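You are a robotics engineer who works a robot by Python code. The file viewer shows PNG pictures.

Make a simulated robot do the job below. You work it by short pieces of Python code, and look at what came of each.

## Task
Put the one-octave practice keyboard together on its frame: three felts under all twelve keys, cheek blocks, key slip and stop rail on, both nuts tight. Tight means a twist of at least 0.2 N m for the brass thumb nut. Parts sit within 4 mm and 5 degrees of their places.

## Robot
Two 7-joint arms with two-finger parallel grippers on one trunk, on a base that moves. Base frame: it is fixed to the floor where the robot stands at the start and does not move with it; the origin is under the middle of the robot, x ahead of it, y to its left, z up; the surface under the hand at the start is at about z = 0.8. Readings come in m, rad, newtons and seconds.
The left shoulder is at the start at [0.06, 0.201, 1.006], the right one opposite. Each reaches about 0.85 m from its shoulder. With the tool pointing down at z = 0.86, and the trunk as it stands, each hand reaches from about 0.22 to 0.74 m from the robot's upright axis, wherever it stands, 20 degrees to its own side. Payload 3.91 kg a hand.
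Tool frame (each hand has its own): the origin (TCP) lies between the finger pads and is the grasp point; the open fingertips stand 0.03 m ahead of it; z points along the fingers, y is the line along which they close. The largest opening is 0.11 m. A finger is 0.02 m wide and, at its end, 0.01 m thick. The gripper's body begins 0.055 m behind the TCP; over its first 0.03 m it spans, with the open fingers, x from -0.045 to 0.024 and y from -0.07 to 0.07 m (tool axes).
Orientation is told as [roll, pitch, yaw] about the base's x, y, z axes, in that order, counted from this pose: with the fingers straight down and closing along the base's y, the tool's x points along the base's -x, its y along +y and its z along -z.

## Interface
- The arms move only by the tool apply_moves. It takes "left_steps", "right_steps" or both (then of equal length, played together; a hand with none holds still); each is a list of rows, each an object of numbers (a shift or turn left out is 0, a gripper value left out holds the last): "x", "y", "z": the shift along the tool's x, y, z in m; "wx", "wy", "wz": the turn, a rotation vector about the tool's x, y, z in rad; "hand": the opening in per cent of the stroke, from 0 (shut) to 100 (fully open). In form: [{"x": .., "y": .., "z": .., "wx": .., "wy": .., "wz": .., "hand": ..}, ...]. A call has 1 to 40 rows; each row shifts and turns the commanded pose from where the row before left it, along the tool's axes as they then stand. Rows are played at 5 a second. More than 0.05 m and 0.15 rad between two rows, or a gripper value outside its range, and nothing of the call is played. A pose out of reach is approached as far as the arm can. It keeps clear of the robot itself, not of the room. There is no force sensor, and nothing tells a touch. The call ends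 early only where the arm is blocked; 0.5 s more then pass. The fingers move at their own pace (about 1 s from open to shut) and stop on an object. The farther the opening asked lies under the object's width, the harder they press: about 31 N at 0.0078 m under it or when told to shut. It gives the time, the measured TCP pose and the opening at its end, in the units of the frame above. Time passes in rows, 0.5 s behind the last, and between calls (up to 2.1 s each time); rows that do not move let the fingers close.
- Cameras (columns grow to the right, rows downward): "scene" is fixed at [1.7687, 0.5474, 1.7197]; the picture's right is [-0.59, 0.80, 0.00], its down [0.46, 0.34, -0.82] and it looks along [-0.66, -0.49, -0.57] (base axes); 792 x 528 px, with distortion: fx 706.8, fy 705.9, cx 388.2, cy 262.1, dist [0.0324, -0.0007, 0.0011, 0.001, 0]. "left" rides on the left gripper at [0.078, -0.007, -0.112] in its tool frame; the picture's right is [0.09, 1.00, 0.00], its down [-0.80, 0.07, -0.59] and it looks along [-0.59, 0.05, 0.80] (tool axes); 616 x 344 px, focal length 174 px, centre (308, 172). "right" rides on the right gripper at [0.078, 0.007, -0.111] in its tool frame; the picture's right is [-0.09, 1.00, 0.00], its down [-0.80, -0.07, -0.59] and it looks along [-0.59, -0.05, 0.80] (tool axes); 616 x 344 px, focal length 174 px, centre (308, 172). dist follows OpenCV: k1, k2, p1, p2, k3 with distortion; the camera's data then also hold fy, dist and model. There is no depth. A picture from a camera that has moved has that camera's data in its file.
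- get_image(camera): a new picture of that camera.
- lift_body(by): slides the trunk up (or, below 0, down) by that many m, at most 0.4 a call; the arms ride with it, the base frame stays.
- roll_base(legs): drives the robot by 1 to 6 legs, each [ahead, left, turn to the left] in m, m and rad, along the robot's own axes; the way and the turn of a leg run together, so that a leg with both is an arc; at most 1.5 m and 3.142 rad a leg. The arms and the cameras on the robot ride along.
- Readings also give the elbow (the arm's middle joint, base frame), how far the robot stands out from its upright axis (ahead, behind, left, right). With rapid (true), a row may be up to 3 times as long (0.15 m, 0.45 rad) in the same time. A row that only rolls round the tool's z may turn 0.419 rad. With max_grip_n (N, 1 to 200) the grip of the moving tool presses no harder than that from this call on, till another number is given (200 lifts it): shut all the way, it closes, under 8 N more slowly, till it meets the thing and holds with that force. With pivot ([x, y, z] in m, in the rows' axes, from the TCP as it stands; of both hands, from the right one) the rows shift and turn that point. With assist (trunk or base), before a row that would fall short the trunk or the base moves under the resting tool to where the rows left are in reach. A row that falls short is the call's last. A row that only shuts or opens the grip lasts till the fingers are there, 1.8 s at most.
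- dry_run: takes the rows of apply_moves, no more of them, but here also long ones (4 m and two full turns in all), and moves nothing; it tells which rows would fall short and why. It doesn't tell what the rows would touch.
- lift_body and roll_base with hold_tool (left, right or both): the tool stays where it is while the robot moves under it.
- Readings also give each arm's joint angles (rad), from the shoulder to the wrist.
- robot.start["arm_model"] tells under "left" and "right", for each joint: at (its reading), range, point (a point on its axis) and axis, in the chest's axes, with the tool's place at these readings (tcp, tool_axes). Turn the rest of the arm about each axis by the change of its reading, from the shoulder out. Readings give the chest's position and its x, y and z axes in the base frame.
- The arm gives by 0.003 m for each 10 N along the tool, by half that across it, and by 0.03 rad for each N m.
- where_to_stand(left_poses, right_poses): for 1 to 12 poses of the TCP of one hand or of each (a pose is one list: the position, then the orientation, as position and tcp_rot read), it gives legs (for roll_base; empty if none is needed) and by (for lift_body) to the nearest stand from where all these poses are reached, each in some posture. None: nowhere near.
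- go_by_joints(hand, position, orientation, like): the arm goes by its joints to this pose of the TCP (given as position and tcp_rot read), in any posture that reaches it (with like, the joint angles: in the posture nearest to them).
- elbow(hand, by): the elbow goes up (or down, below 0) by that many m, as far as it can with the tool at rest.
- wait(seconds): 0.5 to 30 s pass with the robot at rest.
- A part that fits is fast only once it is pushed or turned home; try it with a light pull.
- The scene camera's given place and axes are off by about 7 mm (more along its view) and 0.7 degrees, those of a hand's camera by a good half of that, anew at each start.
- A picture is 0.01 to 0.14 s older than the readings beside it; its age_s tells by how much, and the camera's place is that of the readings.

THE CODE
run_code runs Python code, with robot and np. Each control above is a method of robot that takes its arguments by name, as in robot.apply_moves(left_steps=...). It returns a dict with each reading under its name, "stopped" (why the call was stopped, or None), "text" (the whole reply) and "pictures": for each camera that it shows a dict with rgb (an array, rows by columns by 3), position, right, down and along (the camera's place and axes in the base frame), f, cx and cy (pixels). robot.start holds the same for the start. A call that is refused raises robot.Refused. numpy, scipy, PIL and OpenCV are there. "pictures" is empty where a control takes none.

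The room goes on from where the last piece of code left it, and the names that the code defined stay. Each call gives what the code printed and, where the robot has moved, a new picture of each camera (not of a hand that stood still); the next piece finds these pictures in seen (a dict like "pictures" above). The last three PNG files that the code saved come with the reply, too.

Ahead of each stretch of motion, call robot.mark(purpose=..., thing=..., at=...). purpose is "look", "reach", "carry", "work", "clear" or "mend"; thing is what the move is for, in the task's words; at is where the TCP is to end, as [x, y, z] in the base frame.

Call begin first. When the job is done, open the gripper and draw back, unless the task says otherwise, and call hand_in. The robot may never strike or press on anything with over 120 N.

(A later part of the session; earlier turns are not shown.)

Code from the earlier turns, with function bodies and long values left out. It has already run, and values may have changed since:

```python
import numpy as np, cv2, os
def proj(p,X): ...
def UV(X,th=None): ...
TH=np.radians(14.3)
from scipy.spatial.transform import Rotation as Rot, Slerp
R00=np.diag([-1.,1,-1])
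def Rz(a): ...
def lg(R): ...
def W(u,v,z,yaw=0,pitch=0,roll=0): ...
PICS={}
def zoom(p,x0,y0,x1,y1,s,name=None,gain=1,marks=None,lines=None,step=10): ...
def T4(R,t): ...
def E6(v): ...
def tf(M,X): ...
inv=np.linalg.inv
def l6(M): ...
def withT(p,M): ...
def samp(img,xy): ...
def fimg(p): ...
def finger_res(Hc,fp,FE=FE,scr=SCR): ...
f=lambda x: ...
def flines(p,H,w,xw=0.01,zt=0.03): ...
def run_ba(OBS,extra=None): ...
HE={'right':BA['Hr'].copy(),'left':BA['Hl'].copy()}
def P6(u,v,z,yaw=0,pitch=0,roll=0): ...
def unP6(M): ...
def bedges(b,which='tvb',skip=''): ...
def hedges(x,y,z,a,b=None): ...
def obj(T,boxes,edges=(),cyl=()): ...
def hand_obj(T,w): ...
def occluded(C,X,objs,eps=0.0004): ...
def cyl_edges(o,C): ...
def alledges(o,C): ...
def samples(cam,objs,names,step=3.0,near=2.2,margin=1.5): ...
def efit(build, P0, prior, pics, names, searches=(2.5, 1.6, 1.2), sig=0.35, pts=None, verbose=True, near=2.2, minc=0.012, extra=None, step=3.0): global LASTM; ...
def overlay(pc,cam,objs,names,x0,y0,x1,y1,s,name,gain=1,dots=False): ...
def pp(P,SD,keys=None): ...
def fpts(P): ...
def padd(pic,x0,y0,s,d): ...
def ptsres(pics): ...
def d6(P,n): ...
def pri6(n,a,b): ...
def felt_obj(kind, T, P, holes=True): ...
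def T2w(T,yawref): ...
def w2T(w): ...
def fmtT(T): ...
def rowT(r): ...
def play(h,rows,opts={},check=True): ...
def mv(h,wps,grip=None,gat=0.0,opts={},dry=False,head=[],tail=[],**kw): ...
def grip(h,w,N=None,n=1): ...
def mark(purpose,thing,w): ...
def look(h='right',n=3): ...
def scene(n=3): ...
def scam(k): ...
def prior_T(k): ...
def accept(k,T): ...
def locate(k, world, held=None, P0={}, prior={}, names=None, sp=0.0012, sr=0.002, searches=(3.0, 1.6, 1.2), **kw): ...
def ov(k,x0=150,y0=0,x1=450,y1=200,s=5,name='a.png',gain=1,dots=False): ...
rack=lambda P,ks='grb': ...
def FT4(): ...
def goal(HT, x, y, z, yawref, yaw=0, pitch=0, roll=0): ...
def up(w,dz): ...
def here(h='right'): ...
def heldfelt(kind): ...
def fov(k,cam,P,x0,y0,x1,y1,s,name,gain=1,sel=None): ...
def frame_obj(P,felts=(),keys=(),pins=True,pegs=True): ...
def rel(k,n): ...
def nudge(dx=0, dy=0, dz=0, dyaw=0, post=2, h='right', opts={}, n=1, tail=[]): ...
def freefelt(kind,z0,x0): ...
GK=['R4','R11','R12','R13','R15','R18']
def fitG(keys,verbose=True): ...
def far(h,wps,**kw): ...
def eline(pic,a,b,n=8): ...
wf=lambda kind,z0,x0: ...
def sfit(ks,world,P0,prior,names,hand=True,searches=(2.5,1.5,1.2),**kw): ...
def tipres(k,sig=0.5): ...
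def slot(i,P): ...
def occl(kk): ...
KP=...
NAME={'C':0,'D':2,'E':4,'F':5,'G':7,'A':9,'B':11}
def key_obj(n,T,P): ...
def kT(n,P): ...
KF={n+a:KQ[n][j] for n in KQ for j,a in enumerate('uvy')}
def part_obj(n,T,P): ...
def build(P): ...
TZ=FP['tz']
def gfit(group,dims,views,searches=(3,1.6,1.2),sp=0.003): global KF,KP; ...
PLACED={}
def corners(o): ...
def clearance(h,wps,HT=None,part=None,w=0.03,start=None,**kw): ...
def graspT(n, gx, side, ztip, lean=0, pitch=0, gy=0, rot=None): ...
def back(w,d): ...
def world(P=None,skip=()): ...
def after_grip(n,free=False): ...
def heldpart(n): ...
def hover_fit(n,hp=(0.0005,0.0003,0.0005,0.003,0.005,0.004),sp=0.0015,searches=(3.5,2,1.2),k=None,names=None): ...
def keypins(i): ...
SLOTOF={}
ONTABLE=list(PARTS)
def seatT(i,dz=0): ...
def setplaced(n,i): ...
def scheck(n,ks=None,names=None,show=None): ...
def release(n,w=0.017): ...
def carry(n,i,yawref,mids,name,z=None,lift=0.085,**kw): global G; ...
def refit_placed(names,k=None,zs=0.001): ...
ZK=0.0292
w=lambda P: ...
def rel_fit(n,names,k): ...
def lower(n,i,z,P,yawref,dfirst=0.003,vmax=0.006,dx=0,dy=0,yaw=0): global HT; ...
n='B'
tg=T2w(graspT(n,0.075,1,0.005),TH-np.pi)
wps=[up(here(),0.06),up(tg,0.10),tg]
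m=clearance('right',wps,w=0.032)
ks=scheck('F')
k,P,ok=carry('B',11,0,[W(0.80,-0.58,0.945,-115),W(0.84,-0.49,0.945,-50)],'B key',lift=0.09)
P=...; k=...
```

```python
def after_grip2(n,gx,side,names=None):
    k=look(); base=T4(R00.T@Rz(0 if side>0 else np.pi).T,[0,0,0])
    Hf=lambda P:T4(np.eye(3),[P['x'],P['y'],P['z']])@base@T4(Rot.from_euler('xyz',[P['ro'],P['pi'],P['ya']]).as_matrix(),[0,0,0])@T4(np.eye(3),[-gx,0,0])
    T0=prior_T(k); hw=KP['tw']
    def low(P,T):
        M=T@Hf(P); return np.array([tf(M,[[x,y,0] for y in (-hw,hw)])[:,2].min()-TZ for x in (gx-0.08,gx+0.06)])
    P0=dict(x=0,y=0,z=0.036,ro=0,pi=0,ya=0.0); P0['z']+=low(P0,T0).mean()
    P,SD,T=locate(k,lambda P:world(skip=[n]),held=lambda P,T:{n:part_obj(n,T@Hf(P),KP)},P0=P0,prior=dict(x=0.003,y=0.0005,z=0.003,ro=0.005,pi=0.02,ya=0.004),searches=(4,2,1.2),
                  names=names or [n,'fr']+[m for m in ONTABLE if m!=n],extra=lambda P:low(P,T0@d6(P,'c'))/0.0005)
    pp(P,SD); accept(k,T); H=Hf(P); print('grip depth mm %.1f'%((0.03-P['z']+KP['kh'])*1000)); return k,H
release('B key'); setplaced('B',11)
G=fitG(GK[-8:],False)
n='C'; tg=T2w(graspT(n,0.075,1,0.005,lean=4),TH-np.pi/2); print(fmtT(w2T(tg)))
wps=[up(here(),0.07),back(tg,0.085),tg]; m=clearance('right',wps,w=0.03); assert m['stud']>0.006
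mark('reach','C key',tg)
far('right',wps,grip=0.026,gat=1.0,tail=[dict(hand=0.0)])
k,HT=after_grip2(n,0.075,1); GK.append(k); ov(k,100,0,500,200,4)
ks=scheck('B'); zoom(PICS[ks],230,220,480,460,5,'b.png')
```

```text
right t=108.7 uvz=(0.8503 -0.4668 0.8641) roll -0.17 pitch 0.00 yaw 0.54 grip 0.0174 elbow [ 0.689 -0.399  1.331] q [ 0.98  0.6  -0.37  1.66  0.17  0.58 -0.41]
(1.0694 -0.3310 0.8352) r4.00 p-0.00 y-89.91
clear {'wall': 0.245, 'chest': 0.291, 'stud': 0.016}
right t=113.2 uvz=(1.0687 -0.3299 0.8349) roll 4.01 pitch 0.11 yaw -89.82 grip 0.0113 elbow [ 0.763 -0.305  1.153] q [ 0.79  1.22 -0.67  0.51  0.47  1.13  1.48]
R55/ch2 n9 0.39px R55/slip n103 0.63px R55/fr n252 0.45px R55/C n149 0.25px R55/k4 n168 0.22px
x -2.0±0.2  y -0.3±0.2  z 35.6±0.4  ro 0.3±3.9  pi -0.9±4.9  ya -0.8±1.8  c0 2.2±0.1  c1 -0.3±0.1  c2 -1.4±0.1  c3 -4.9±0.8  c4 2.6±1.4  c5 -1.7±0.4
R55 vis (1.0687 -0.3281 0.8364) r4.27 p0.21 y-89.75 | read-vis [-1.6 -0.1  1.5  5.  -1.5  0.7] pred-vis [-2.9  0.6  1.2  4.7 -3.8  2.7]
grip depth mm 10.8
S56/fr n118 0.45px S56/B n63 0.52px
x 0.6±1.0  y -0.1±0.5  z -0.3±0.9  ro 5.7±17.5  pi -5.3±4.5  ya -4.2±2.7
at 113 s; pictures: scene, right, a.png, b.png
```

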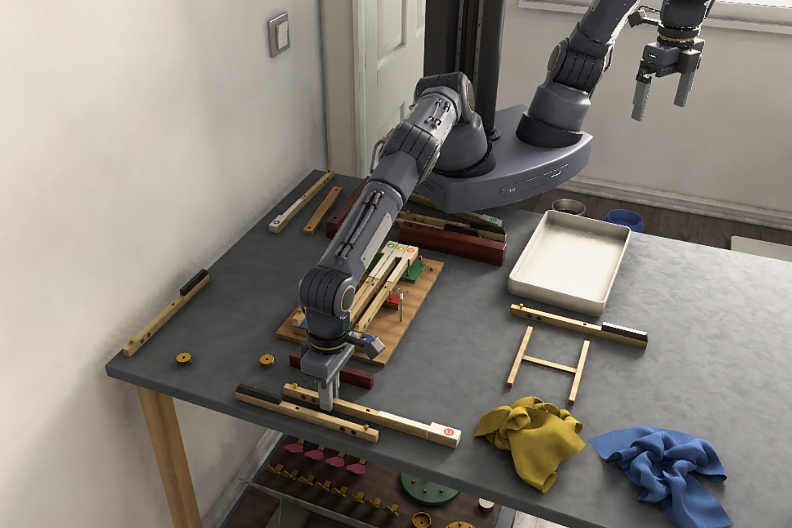

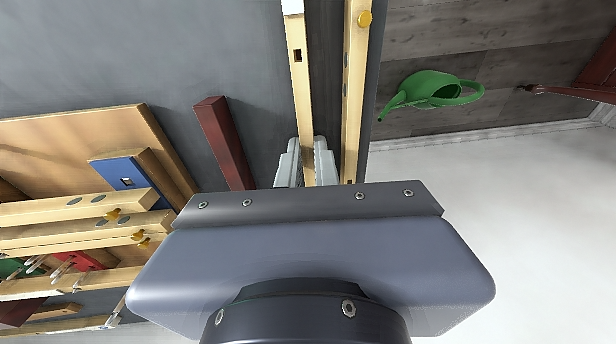

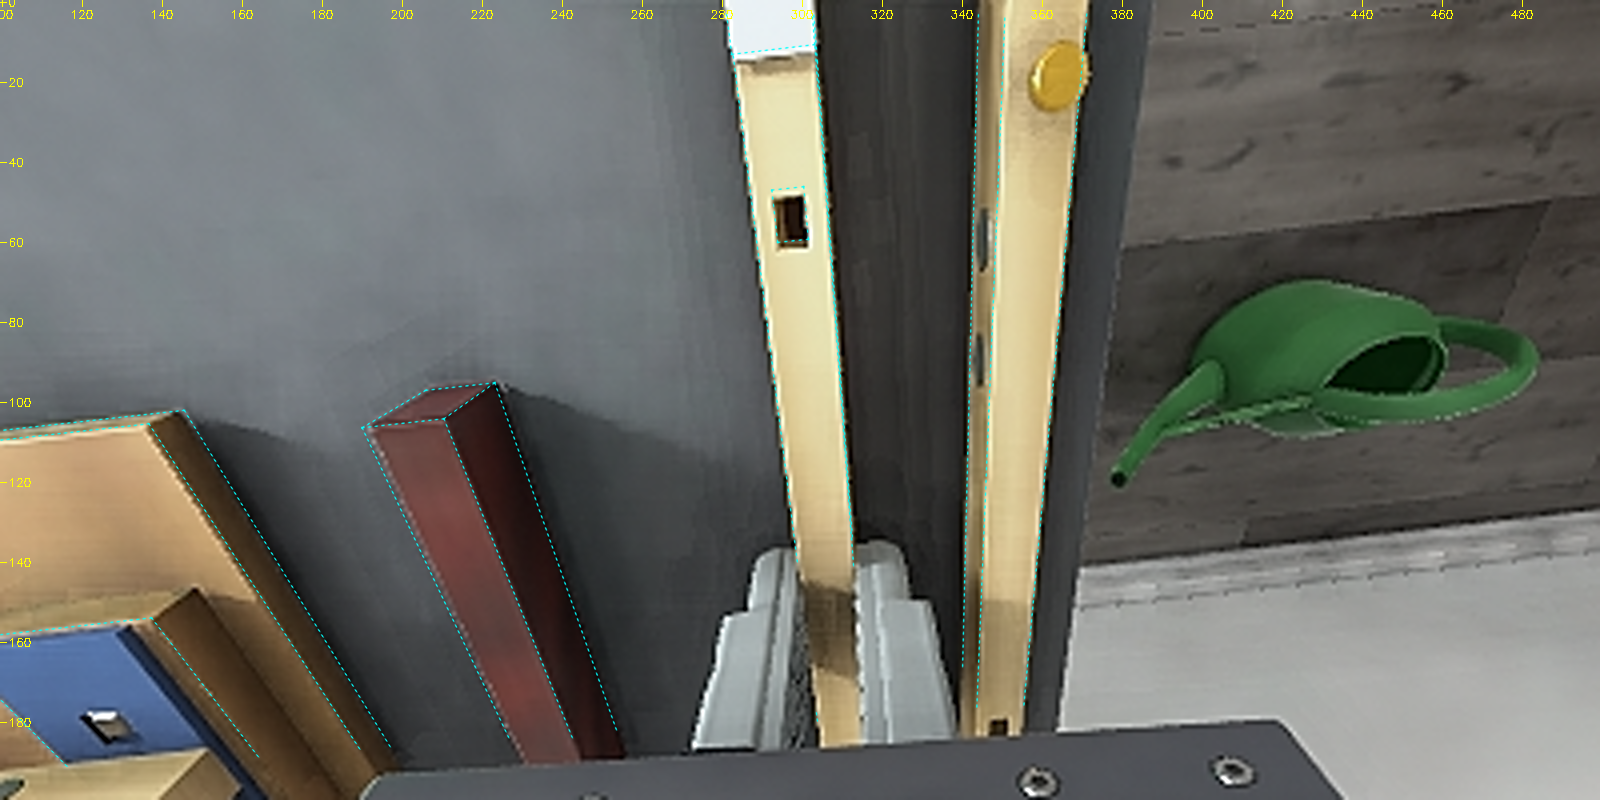

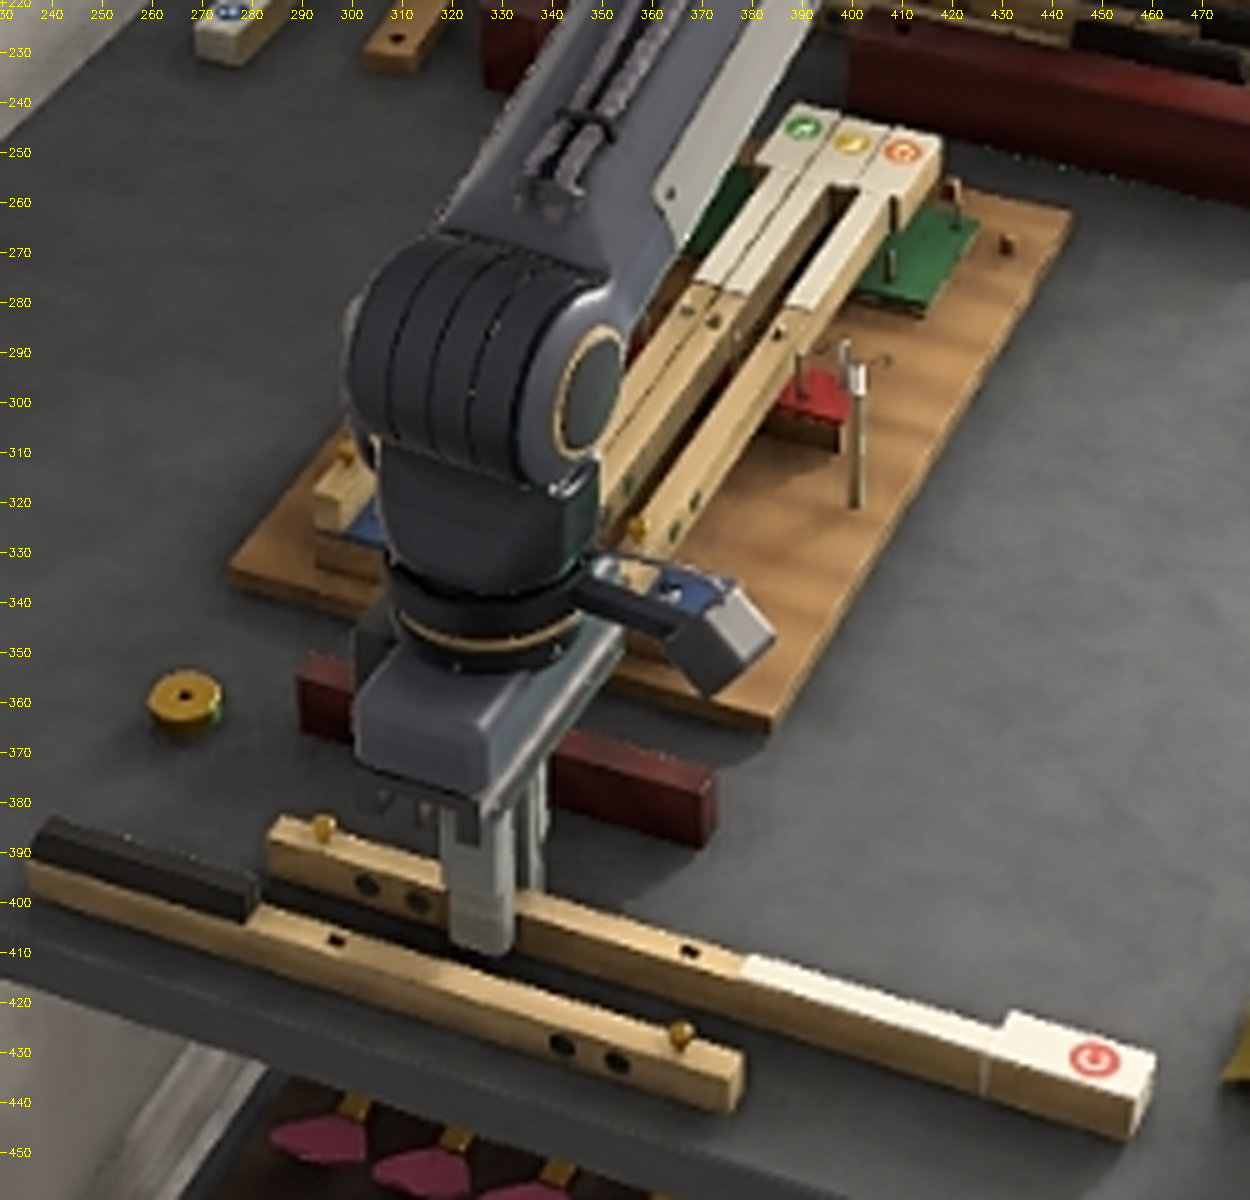

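```python
def xscan(k,H,n,rng=0.006):
    p=PICS[k]; cam=withT(p,HE[p['cam']]); im=fimg(p); dxs=np.arange(-rng,rng,0.0001); sc_=[]
    ys=np.linspace(-0.0016,0.0016,5)
    for dx in dxs:
        def I(x,z=KP['kh']): return samp(im,proj(cam,tf(H,[[x+dx,y,z] for y in ys]))).mean(0)
        h=KP['hx']/2; e=0.0006
        s=(I(h+e)-I(h-e)).sum()+(I(-h-e)-I(-h+e)).sum()
        xb,zb=(KP['wt'],KP['wth']) if n in NAME else (KP['kt'],KP['kh'])
        q=proj(cam,tf(H,[[xb+dx,0,zb]]))[0]
        if 3<q[1]<178 and n in NAME: s+=(I(xb-e,zb)-I(xb+e,zb))[2]*1.5
        sc_.append(s)
    dx=dxs[int(np.argmax(sc_))]; print('xscan %.1f mm'%(dx*1000),'score %.2f'%max(sc_)); return H@T4(np.eye(3),[dx,0,0])
HT=xscan(k,HT,'C')
k,P,ok=carry('C',0,0,[W(0.93,-0.32,0.945,-45)],'C key',lift=0.08); ov(k,140,0,480,200,4)
if ok:
    lower('C',0,ZK+0.0005,P,0,yaw=-0.002)
    k,P,A=hover_fit('C',hp=(0.0005,0.0003,0.001,0.003,0.02,0.004)); ov(k,200,0,420,200,4,'b.png')
```

```text
xscan 1.0 mm score 4.82
goal (0.8430 -0.3173 0.8917) r-0.02 p0.05 y0.34
clear {'wall': 0.367, 'chest': 0.112, 'stud': 0.011}
right t=117.0 uvz=(0.8414 -0.3163 0.8917) roll -0.11 pitch 0.00 yaw 0.20 grip 0.0113 elbow [ 0.669 -0.322  1.36 ] q [ 0.53  0.58 -0.47  1.76  0.06  0.57  0.03]
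R57/F n93 0.28px R57/E n146 0.31px R57/B n225 0.48px R57/r n30 0.26px R57/b n14 0.35px R57/fr n183 0.36px R57/C n130 0.22px R57/D n157 0.38px
h0 -0.1±0.1  h1 0.4±0.1  h2 0.6±0.4  h3 -0.8±2.7  h4 0.2±4.9  h5 1.8±1.7  c0 1.6±0.1  c1 -0.2±0.1  c2 0.6±0.2  c3 0.8±1.1  c4 0.3±1.2  c5 0.7±0.5
R57 vis (0.8407 -0.3176 0.8915) r-0.11 p0.08 y0.21 | read-vis [-0.9  0.3 -0.9  0.2 -0.   0.7] pred-vis [-2.4  0.2 -0.2 -1.7 -0.5 -2.2]
C in frame: xyz mm [ 0.18 75.27 56.26] rpy mrad [-2.5  0.7 -0.4]
err mm [-2.49  0.3 ]
right t=118.7 uvz=(0.8433 -0.3167 0.8651) roll -0.11 pitch 0.00 yaw 0.20 grip 0.0113 elbow [ 0.685 -0.32   1.34 ] q [ 0.57  0.64 -0.44  1.74  0.09  0.52  0.  ]
R58/F n106 0.27px R58/E n166 0.37px R58/B n240 0.46px R58/r n28 0.26px R58/fr n209 0.41px R58/C n132 0.21px R58/D n169 0.17px
h0 0.0±0.3  h1 0.0±0.1  h2 1.0±0.6  h3 -0.7±2.7  h4 2.6±15.5  h5 0.0±1.8  c0 -0.6±0.1  c1 -0.1±0.0  c2 -0.8±0.2  c3 -0.9±0.9  c4 0.4±1.1  c5 0.1±0.5
R58 vis (0.8440 -0.3178 0.8660) r-0.06 p0.06 y0.14 | read-vis [ 0.4  0.3  0.6  1.  -1.1 -0.5] pred-vis [ 0.8 -0.1  1.1  0.9  0.4  0.3]
C in frame: xyz mm [ 3.58 75.11 31.76] rpy mrad [-2.3  3.  -1.7]
at 119 s; pictures: scene, right, a.png, b.png
```

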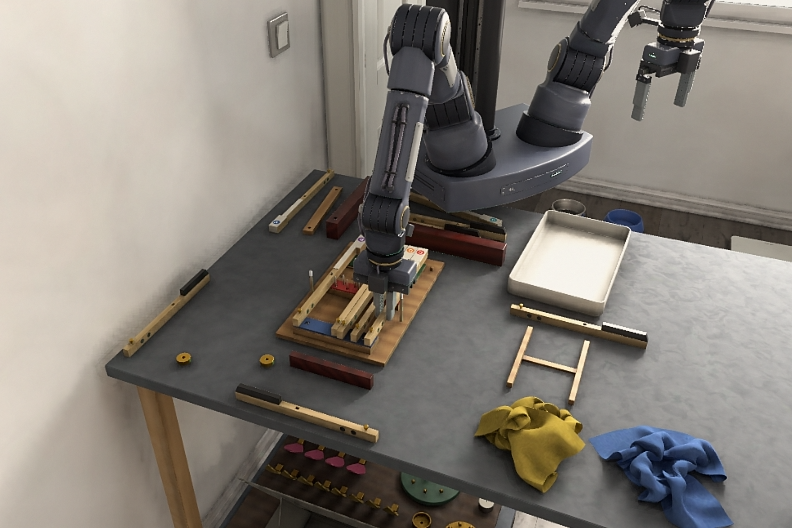

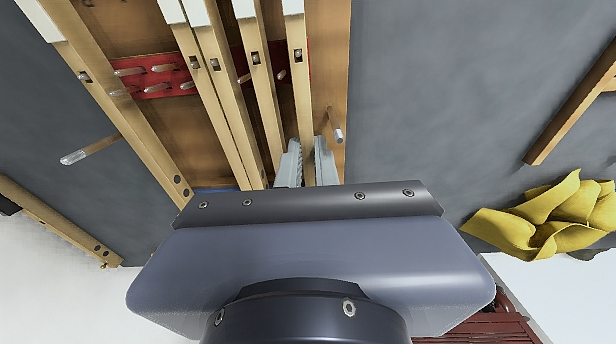

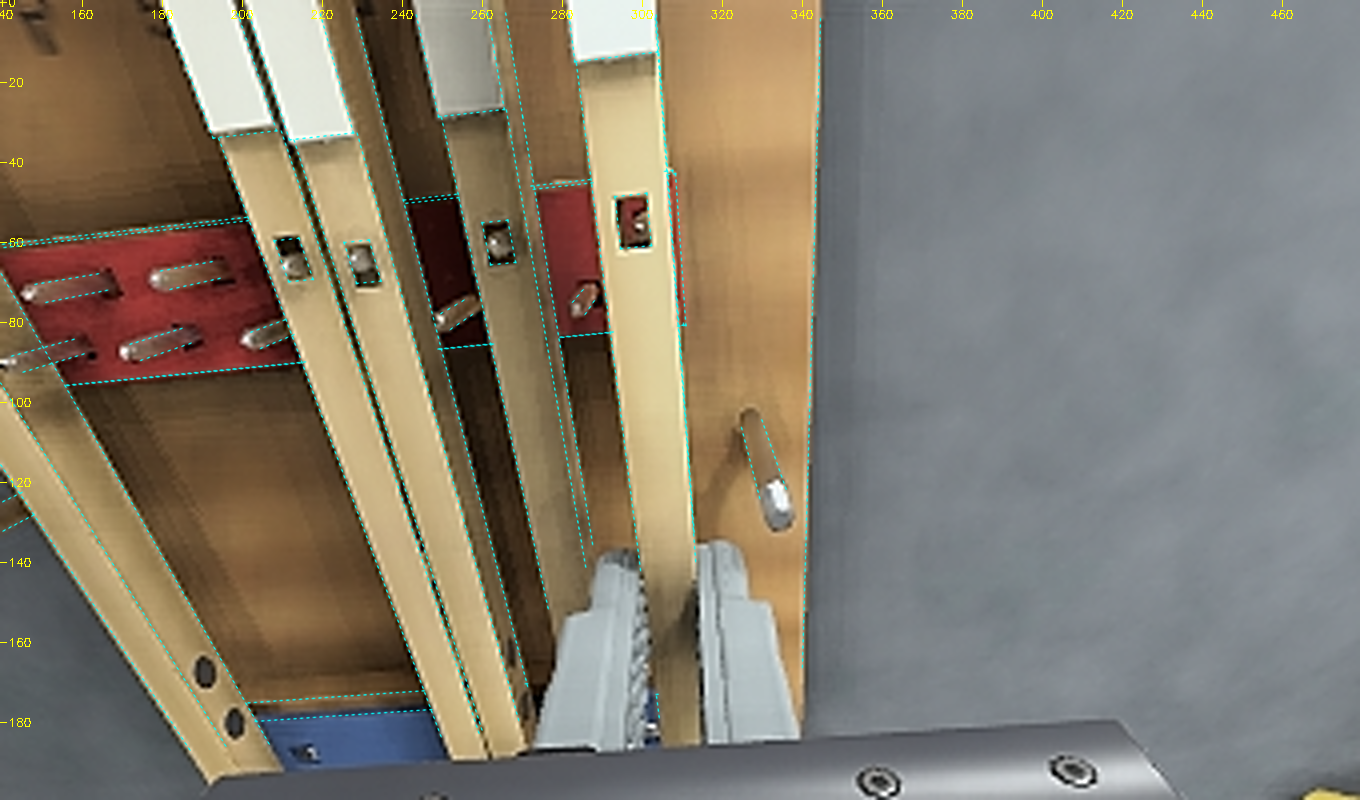

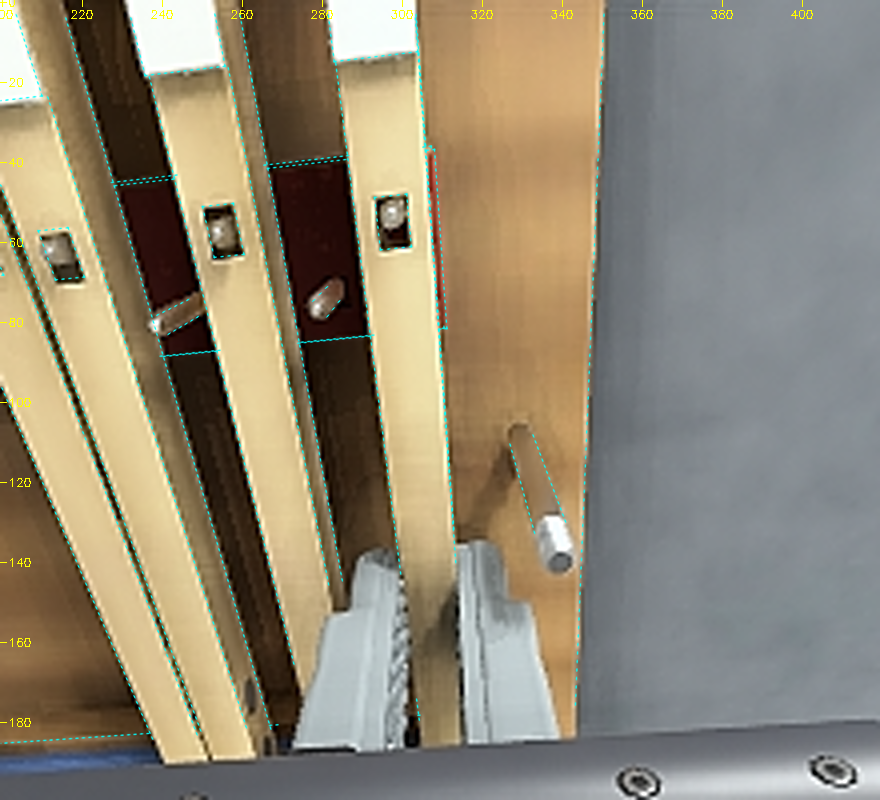

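```python
release('C key'); setplaced('C',0); PLACED['C']=PLACED['C']@T4(Rz(-0.002),[0.0009,0,0])
G=fitG(GK[-8:],False)
n='k4'; tg=T2w(graspT(n,0.055,1,0.0105,lean=-14,gy=0.002),TH+np.pi/2); print(fmtT(w2T(tg)))
wps=[up(here(),0.07),back(tg,0.085),tg]; m=clearance('right',wps,w=0.03); assert m['stud']>0.006
mark('reach','black key',tg)
far('right',wps,grip=0.026,gat=1.0,post=1)
def pre_grip(n,tg):
    k=look(); P,SD,T=locate(k,lambda P:{**world(skip=[n]),n:part_obj(n,P6(P['u'],P['v'],TZ,P['y']),KP)},P0=dict(u=KF[n+'u'],v=KF[n+'v'],y=KF[n+'y']),prior=dict(u=0.001,v=0.001,y=0.004),searches=(4,2,1.2),names=[n,'fr']+[m for m in ONTABLE if m!=n])
    pp(P,SD); accept(k,T); KF.update({n+a:P[a] for a in 'uvy'})
    print('tips in part frame',np.round(tf(inv(kT(n,KF))@T,[0,0,0.03])*1000,1)); return k
k=pre_grip(n,tg); ov(k,100,0,500,200,4)
ks=scheck('C'); zoom(PICS[ks],230,220,480,460,5,'b.png')
```

```text
right t=119.5 uvz=(0.8445 -0.3157 0.8650) roll -0.11 pitch 0.11 yaw 0.20 grip 0.0170 elbow [ 0.683 -0.316  1.338] q [ 0.57  0.64 -0.44  1.74  0.09  0.52  0.01]
(1.1010 -0.3146 0.8399) r-14.00 p0.00 y90.48
clear {'wall': 0.371, 'chest': 0.243, 'stud': 0.012}
right t=123.7 uvz=(1.0997 -0.3134 0.8360) roll -14.04 pitch 0.11 yaw 90.49 grip 0.0263 elbow [ 0.764 -0.343  1.163] q [ 0.9   1.17 -0.05  0.54 -0.21  0.91 -1.45]
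R59/fr n200 0.40px R59/k4 n202 0.34px R59/slip n102 0.62px
u 1110.7±0.3  v -369.1±0.4  y 1577.8±2.0  c0 0.0±0.3  c1 0.9±0.2  c2 -0.1±0.3  c3 3.2±1.4  c4 0.9±1.6  c5 0.5±1.4
R59 vis (1.0997 -0.3143 0.8382) r-14.17 p0.08 y90.44 | read-vis [-0.3 -0.1  1.6 -3.4 -0.1 -0.6] pred-vis [ 0.2 -1.7 -1.3 -3.  -1.6 -0.4]
tips in part frame [54.8  3.2  8.9]
S60/fr n120 0.47px S60/C n89 0.27px
x -1.6±1.2  y 0.7±0.4  z 0.2±1.0  ro -11.6±12.9  pi -0.9±6.3  ya -1.6±3.1
at 124 s; pictures: scene, right, a.png, b.png
```

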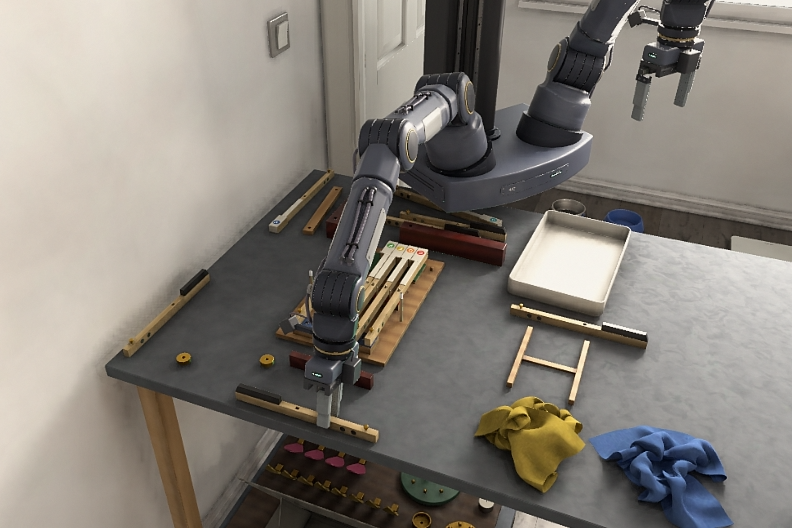

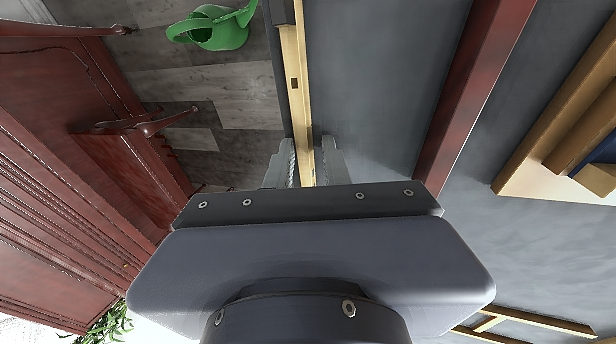

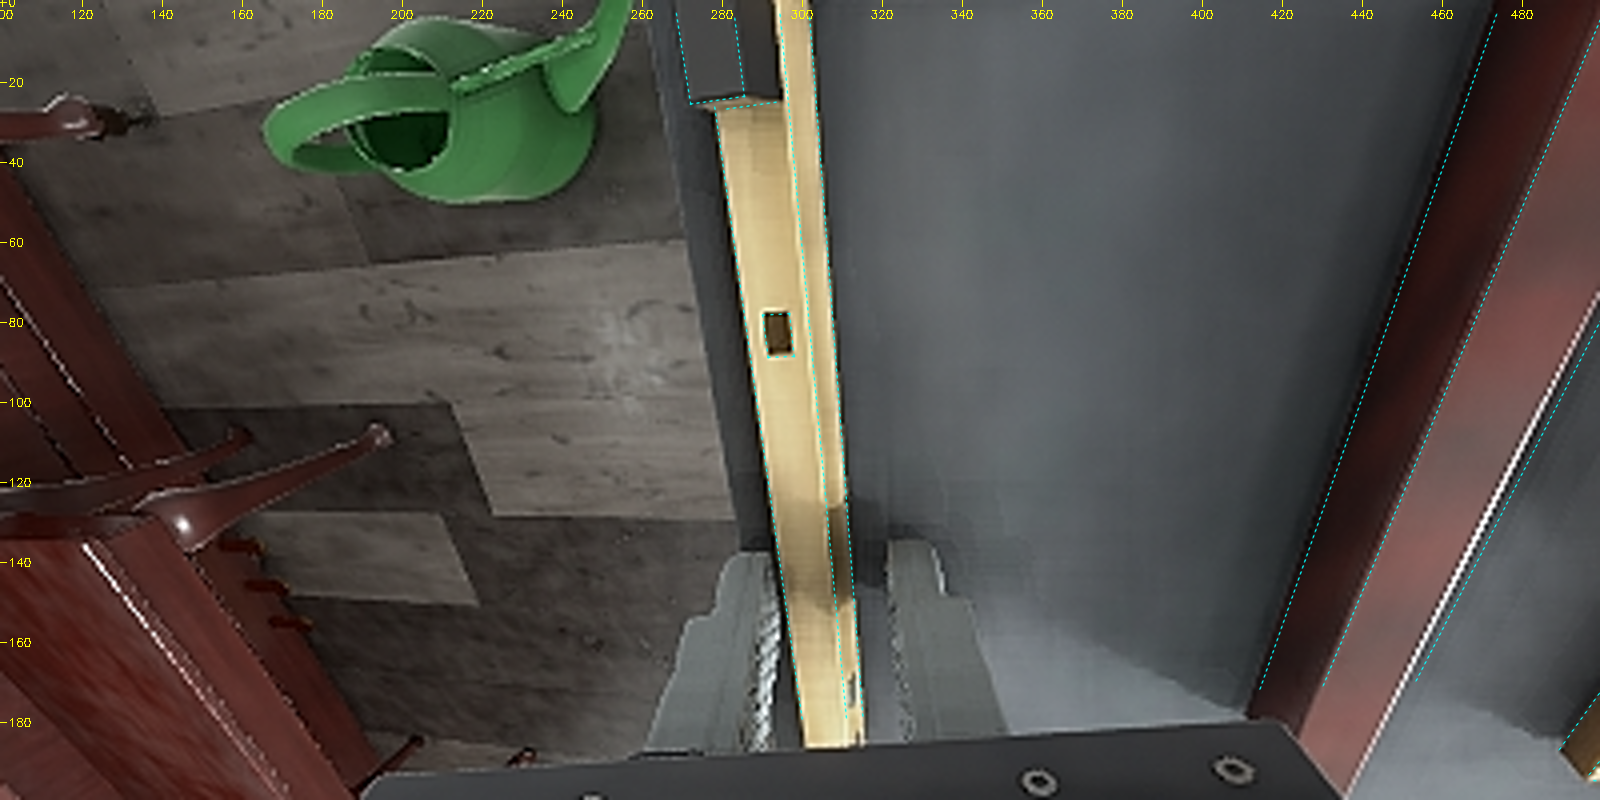

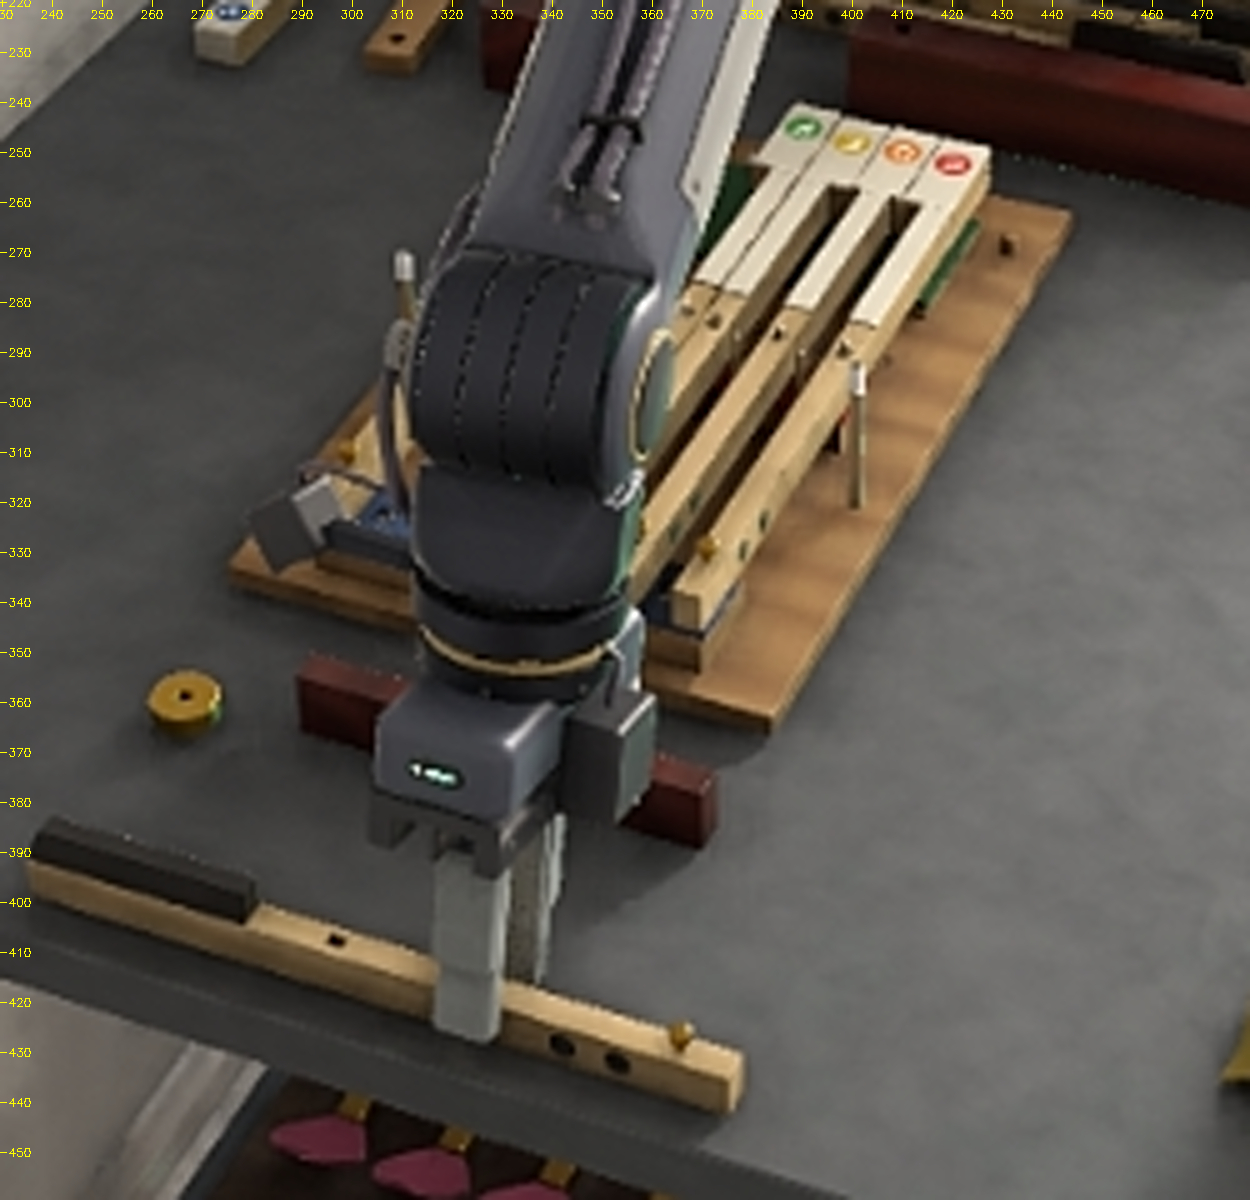

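```python
GK.append(k)
nudge(0,0,0.0025,post=1,tail=[dict(hand=0.0)])
k,HT=after_grip2(n,0.055,1); HT=xscan(k,HT,n); ov(k,200,0,420,200,5)
ks=scene(); zoom(PICS[ks],230,350,400,460,7,'b.png')
```

```text
right t=125.0 uvz=(1.0990 -0.3131 0.8420) roll -13.92 pitch 0.11 yaw 90.49 grip 0.0111 elbow [ 0.76  -0.343  1.168] q [ 0.9   1.16 -0.05  0.54 -0.21  0.92 -1.45]
R61/fr n211 0.41px R61/k4 n152 0.24px R61/slip n106 0.61px
x 0.1±0.1  y 0.1±0.1  z 42.3±0.5  ro -2.8±4.2  pi -4.4±4.5  ya -2.6±2.1  c0 -0.3±0.4  c1 0.0±0.3  c2 -1.0±0.4  c3 1.7±1.5  c4 0.9±1.6  c5 -0.4±1.6
R61 vis (1.0993 -0.3136 0.8425) r-14.14 p0.15 y90.45 | read-vis [-0.2 -0.1  0.1 -4.1 -0.8  0.4] pred-vis [ 0.7  0.1  1.8  0.6 -1.   0.4]
grip depth mm 4.1
xscan -0.3 mm score 4.09
at 125 s; pictures: scene, right, a.png, b.png
```

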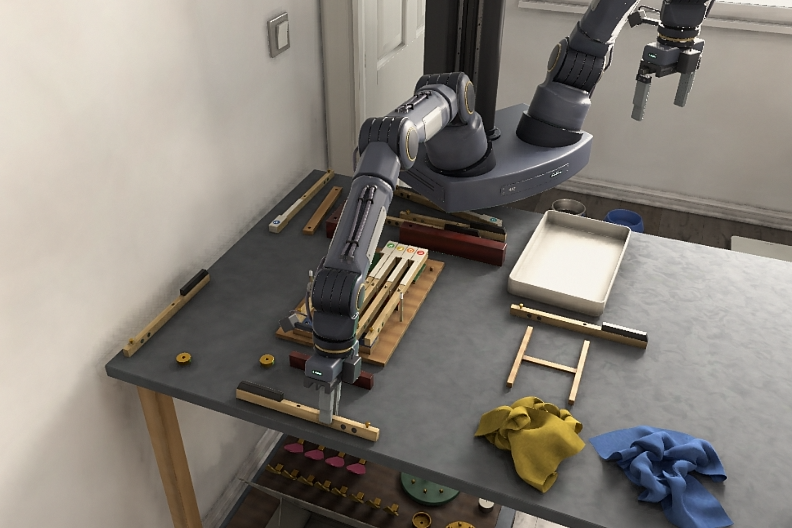

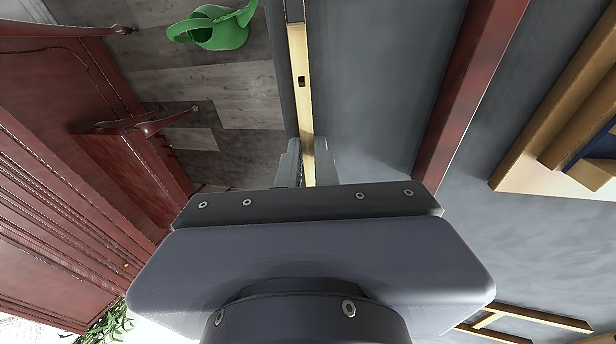

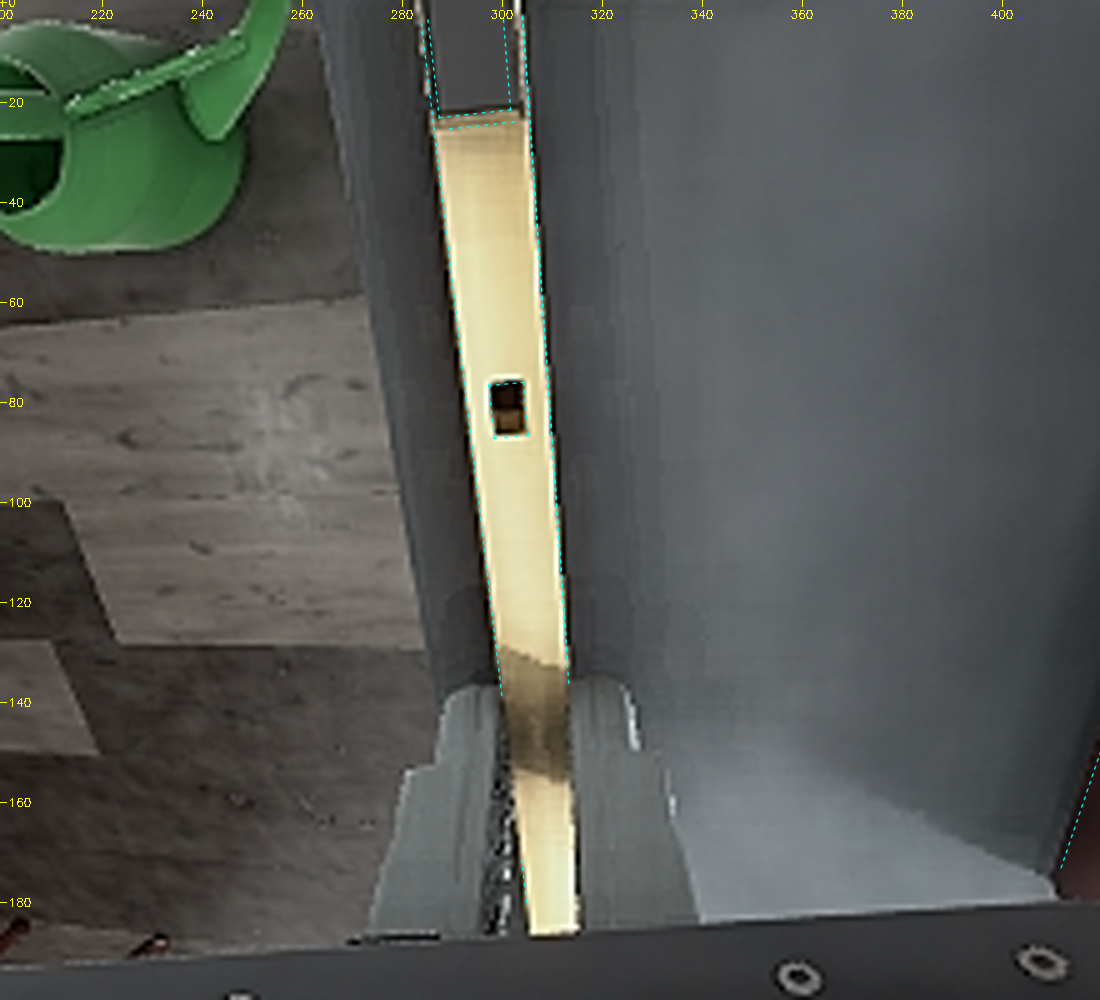

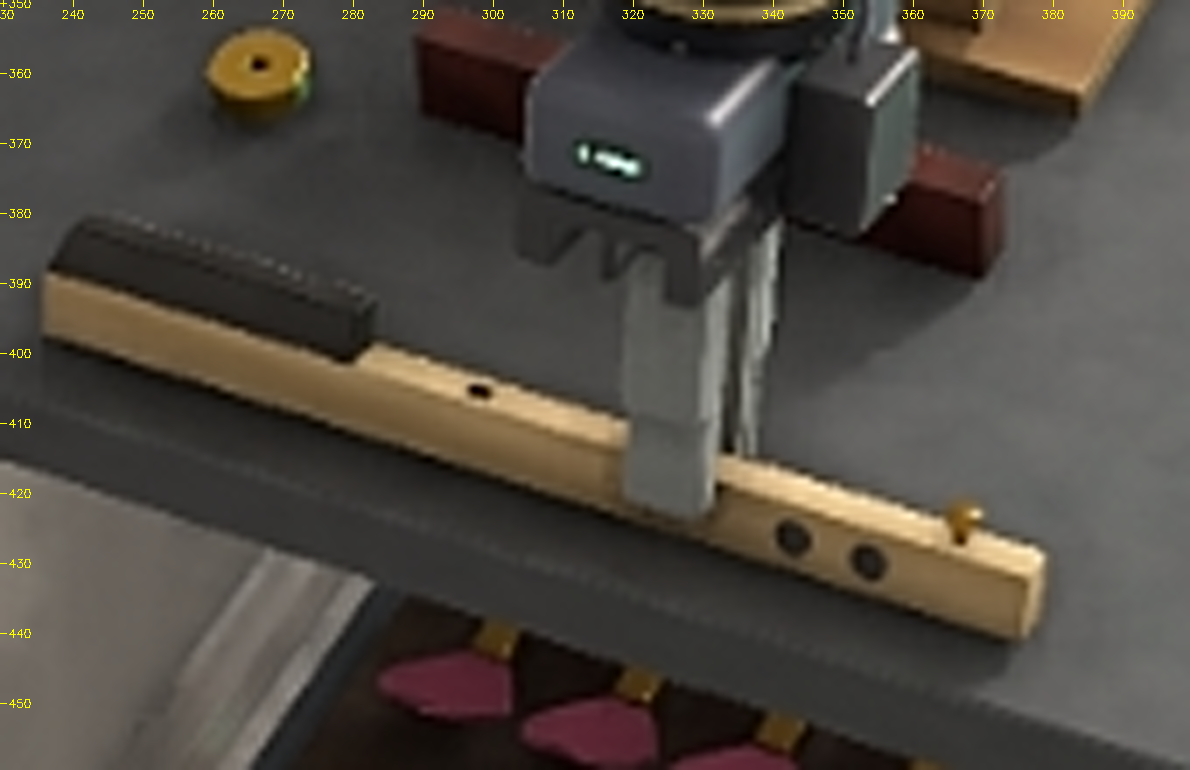

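```python
k,P,ok=carry('k4',1,0,[W(0.93,-0.32,0.955,40)],'black key',lift=0.085)
P=rel_fit('k4',['C','D'],k); ov(k,200,0,420,200,5)
```

```text
goal (0.8390 -0.3320 0.8984) r0.16 p0.25 y0.44
clear {'wall': 0.296, 'chest': 0.167, 'stud': 0.018}
right t=129.0 uvz=(0.8352 -0.3306 0.8981) roll -0.11 pitch 0.23 yaw 0.54 grip 0.0111 elbow [ 0.665 -0.337  1.366] q [ 0.59  0.53 -0.42  1.79  0.01  0.58  0.03]
R63/F n89 0.32px R63/E n127 0.26px R63/B n167 0.49px R63/r n33 0.24px R63/b n14 0.17px R63/fr n177 0.36px R63/D n92 0.37px R63/C n121 0.39px R63/k4 n90 0.39px
h0 -0.5±0.1  h1 0.0±0.1  h2 0.2±0.4  h3 -2.2±2.9  h4 4.4±4.5  h5 -4.0±2.5  c0 2.8±0.1  c1 -0.1±0.1  c2 0.6±0.2  c3 2.6±1.0  c4 -1.3±1.2  c5 -2.5±0.5
R63 vis (0.8344 -0.3316 0.8976) r-0.13 p0.20 y0.66 | read-vis [-1.1  0.6 -0.3 -0.1  1.8  1.2] pred-vis [-4.6 -0.5 -0.8 -5.   0.9  3.8]
k4 in frame: xyz mm [ 9.91 60.93 55.22] rpy mrad [-7.2  3.5 -0.2]
err mm [-5.02  0.01]
R63/F n90 0.33px R63/E n128 0.27px R63/B n168 0.48px R63/r n32 0.22px R63/b n14 0.23px R63/fr n179 0.35px R63/D n96 0.24px R63/C n141 0.31px R63/k4 n107 0.40px
h0 -0.5±0.1  h1 0.0±0.1  h2 0.3±0.4  h3 -2.3±2.9  h4 4.6±4.5  h5 -4.0±2.5  C_0 -1.9±0.1  C_1 0.4±0.1  C_2 -0.1±0.4  C_5 -0.4±2.1  D_0 -2.6±0.2  D_1 -0.2±0.1  D_2 0.0±0.4  D_5 0.1±2.3
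R63 vis (0.8343 -0.3315 0.8980) r-0.04 p0.22 y0.66 | read-vis [-1.1  0.5  0.1  1.4  1.4  1.2] pred-vis [-4.6 -0.5 -0.4 -3.5  0.5  3.8]
k4 in frame: xyz mm [ 9.86 61.05 55.69] rpy mrad [-5.8  4.  -0.2]
at 129 s; pictures: scene, right, a.png
```

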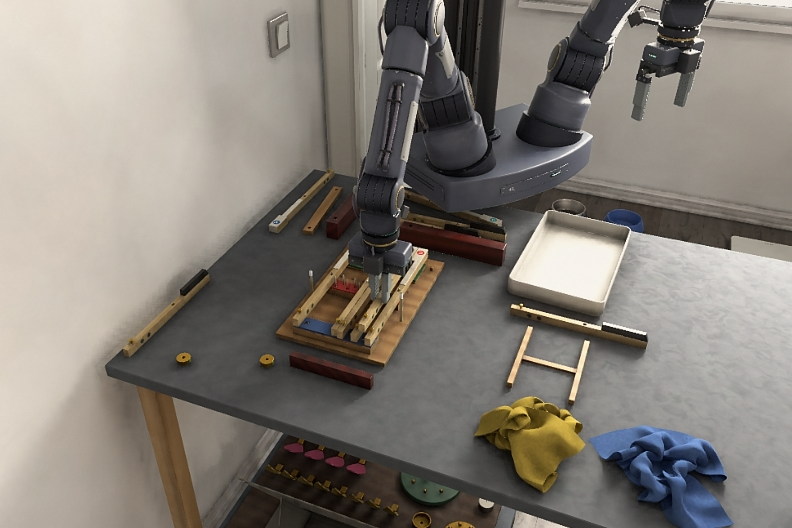

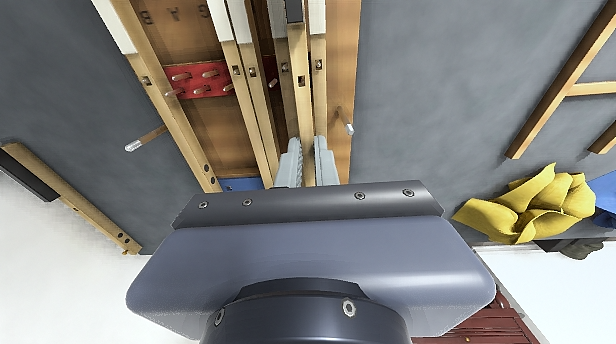

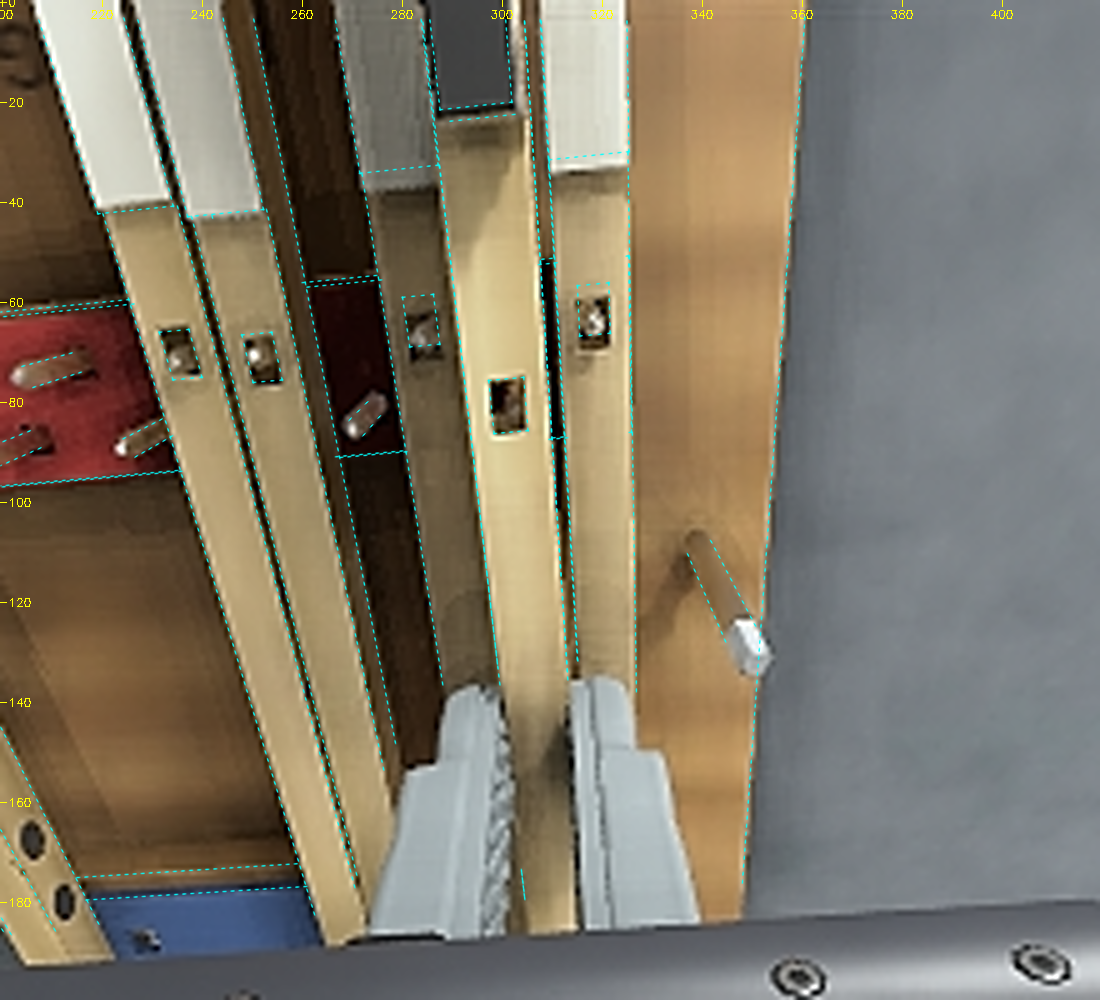

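```python
for kk,p in PICS.items():
    if 'cmd' in p and 'T' in p and kk in GK: print(kk,np.round(UV(p['T'][:3,3]),3),np.round(UV(p['T'][:3,3]-p['cmd'][:3,3])*1000,1),np.round(UV(lg(p['T'][:3,:3]@p['cmd'][:3,:3].T))*1000,1))
def prior_T(k):
    p=PICS[k]; R=p['read']@T4(np.eye(3),[0.0009,0,0])
    return R@E6(0.25*l6(inv(R)@p['est']))
def locate(k,world,held=None,P0={},prior={},names=None,sp=0.0012,sr=0.002,searches=(3.0,1.6,1.2),**kw):
    p=PICS[k]; T0=prior_T(k); h=p['cam']
    def build(P):
        T=T0@d6(P,'c'); o=dict(world(P)); o['hand']=hand_obj(T,p['w'])
        if held: o.update(held(P,T))
        return {k:(withT(p,T@HE[h]),o)}
    d=l6(inv(T0)@p['T']) if 'T' in p else np.zeros(6)
    pr={**prior,**pri6('c',sp,sr)}; Q0={**P0,**{'c%d'%i:d[i] for i in range(6)}}
    names=names or [n for n in build(Q0)[k][1] if n!='hand']
    P,SD=efit(build,Q0,pr,[k],names,searches=searches,**kw)
    p['sc']=build(P)[k]; p['names']=names
    return P,SD,T0@d6(P,'c')
P=rel_fit('k4',['C','D'],k); ov(k,200,0,420,200,5)
```

```text
R4 [ 0.748 -0.001  0.919] [0. 0. 0.] [0. 0. 0.]
R11 [0.755 0.005 0.841] [1.2 0.  1.8] [ 0.  -3.3 -2.3]
R12 [0.755 0.005 0.839] [ 2.  -0.2  0.7] [-0.2 -6.  -5.7]
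R13 [ 0.917 -0.388  0.873] [3.4 1.8 0.7] [-2.  -6.1  1.8]
R15 [ 0.913 -0.391  0.856] [1.2 3.1 0.4] [-3.5 -2.9  3. ]
R18 [ 0.916 -0.393  0.856] [2.  1.9 0.8] [ 2.2 -5.6  1.7]
R20 [0.803 0.004 0.858] [2.1 0.2 0.2] [-2.7 -5.9 -2.1]
R23 [ 0.778 -0.394  0.887] [1.4 1.  0.2] [-0.6 -3.4  4.3]
R27 [0.87  0.004 0.859] [1.4 0.1 1. ] [-2.  -4.2 -1.6]
R29 [ 0.659 -0.393  0.869] [2.9 2.1 0.3] [-2.6 -3.8  2. ]
R33 [ 0.727 -0.375  0.889] [2.4 0.3 0.2] [ 1.  -4.  -0.2]
R37 [ 0.898 -0.546  0.833] [ 4.2 -0.1  0. ] [-1.7 -0.9 -0.3]
R39 [ 0.818 -0.345  0.89 ] [0.6 1.6 1.5] [-5.6 -1.4 -1.3]
R42 [ 0.874 -0.148  0.844] [-0.1  0.9  2. ] [0.4 0.  0.5]
R46 [ 0.735 -0.388  0.9  ] [3.2 1.1 0.6] [ 0.8 -5.2  0.4]
R51 [ 0.747 -0.677  0.837] [ 2.5 -0.6  2.3] [ 2.4 -3.3 -1. ]
R53 [ 0.846 -0.467  0.894] [0.3 1.3 3. ] [ 0.1 -3.3 -0.6]
R55 [ 1.069 -0.328  0.836] [1.4 3.9 3.2] [ 2.9 -7.6  3.6]
R57 [ 0.841 -0.318  0.891] [-0.5  0.7  1.1] [-2.5 -2.4 -1.6]
R59 [ 1.1   -0.314  0.838] [0.1 1.7 0.8] [-1.9 -6.2  0.8]
R63 [ 0.834 -0.332  0.898] [-3.4  1.5  1.2] [-3.9 -3.8  5.4]
R63/F n91 0.33px R63/E n128 0.27px R63/B n168 0.48px R63/r n32 0.23px R63/b n14 0.20px R63/fr n178 0.35px R63/D n99 0.24px R63/C n139 0.28px R63/k4 n105 0.40px
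h0 -0.5±0.1  h1 0.0±0.1  h2 0.3±0.4  h3 -2.3±2.9  h4 4.6±4.5  h5 -4.0±2.5  C_0 -0.3±0.1  C_1 0.4±0.1  C_2 0.1±0.4  C_5 -0.6±2.2  D_0 -0.4±0.1  D_1 -0.2±0.1  D_2 0.0±0.4  D_5 0.3±2.3
R63 vis (0.8342 -0.3315 0.8979) r-0.08 p0.20 y0.68 | read-vis [-1.2  0.5  0.   0.7  1.8  1.6] pred-vis [-4.7 -0.5 -0.5 -4.2  0.9  4.2]
k4 in frame: xyz mm [ 9.79 61.03 55.56] rpy mrad [-6.5  3.6  0.2]
at 129 s; pictures: a.png
```

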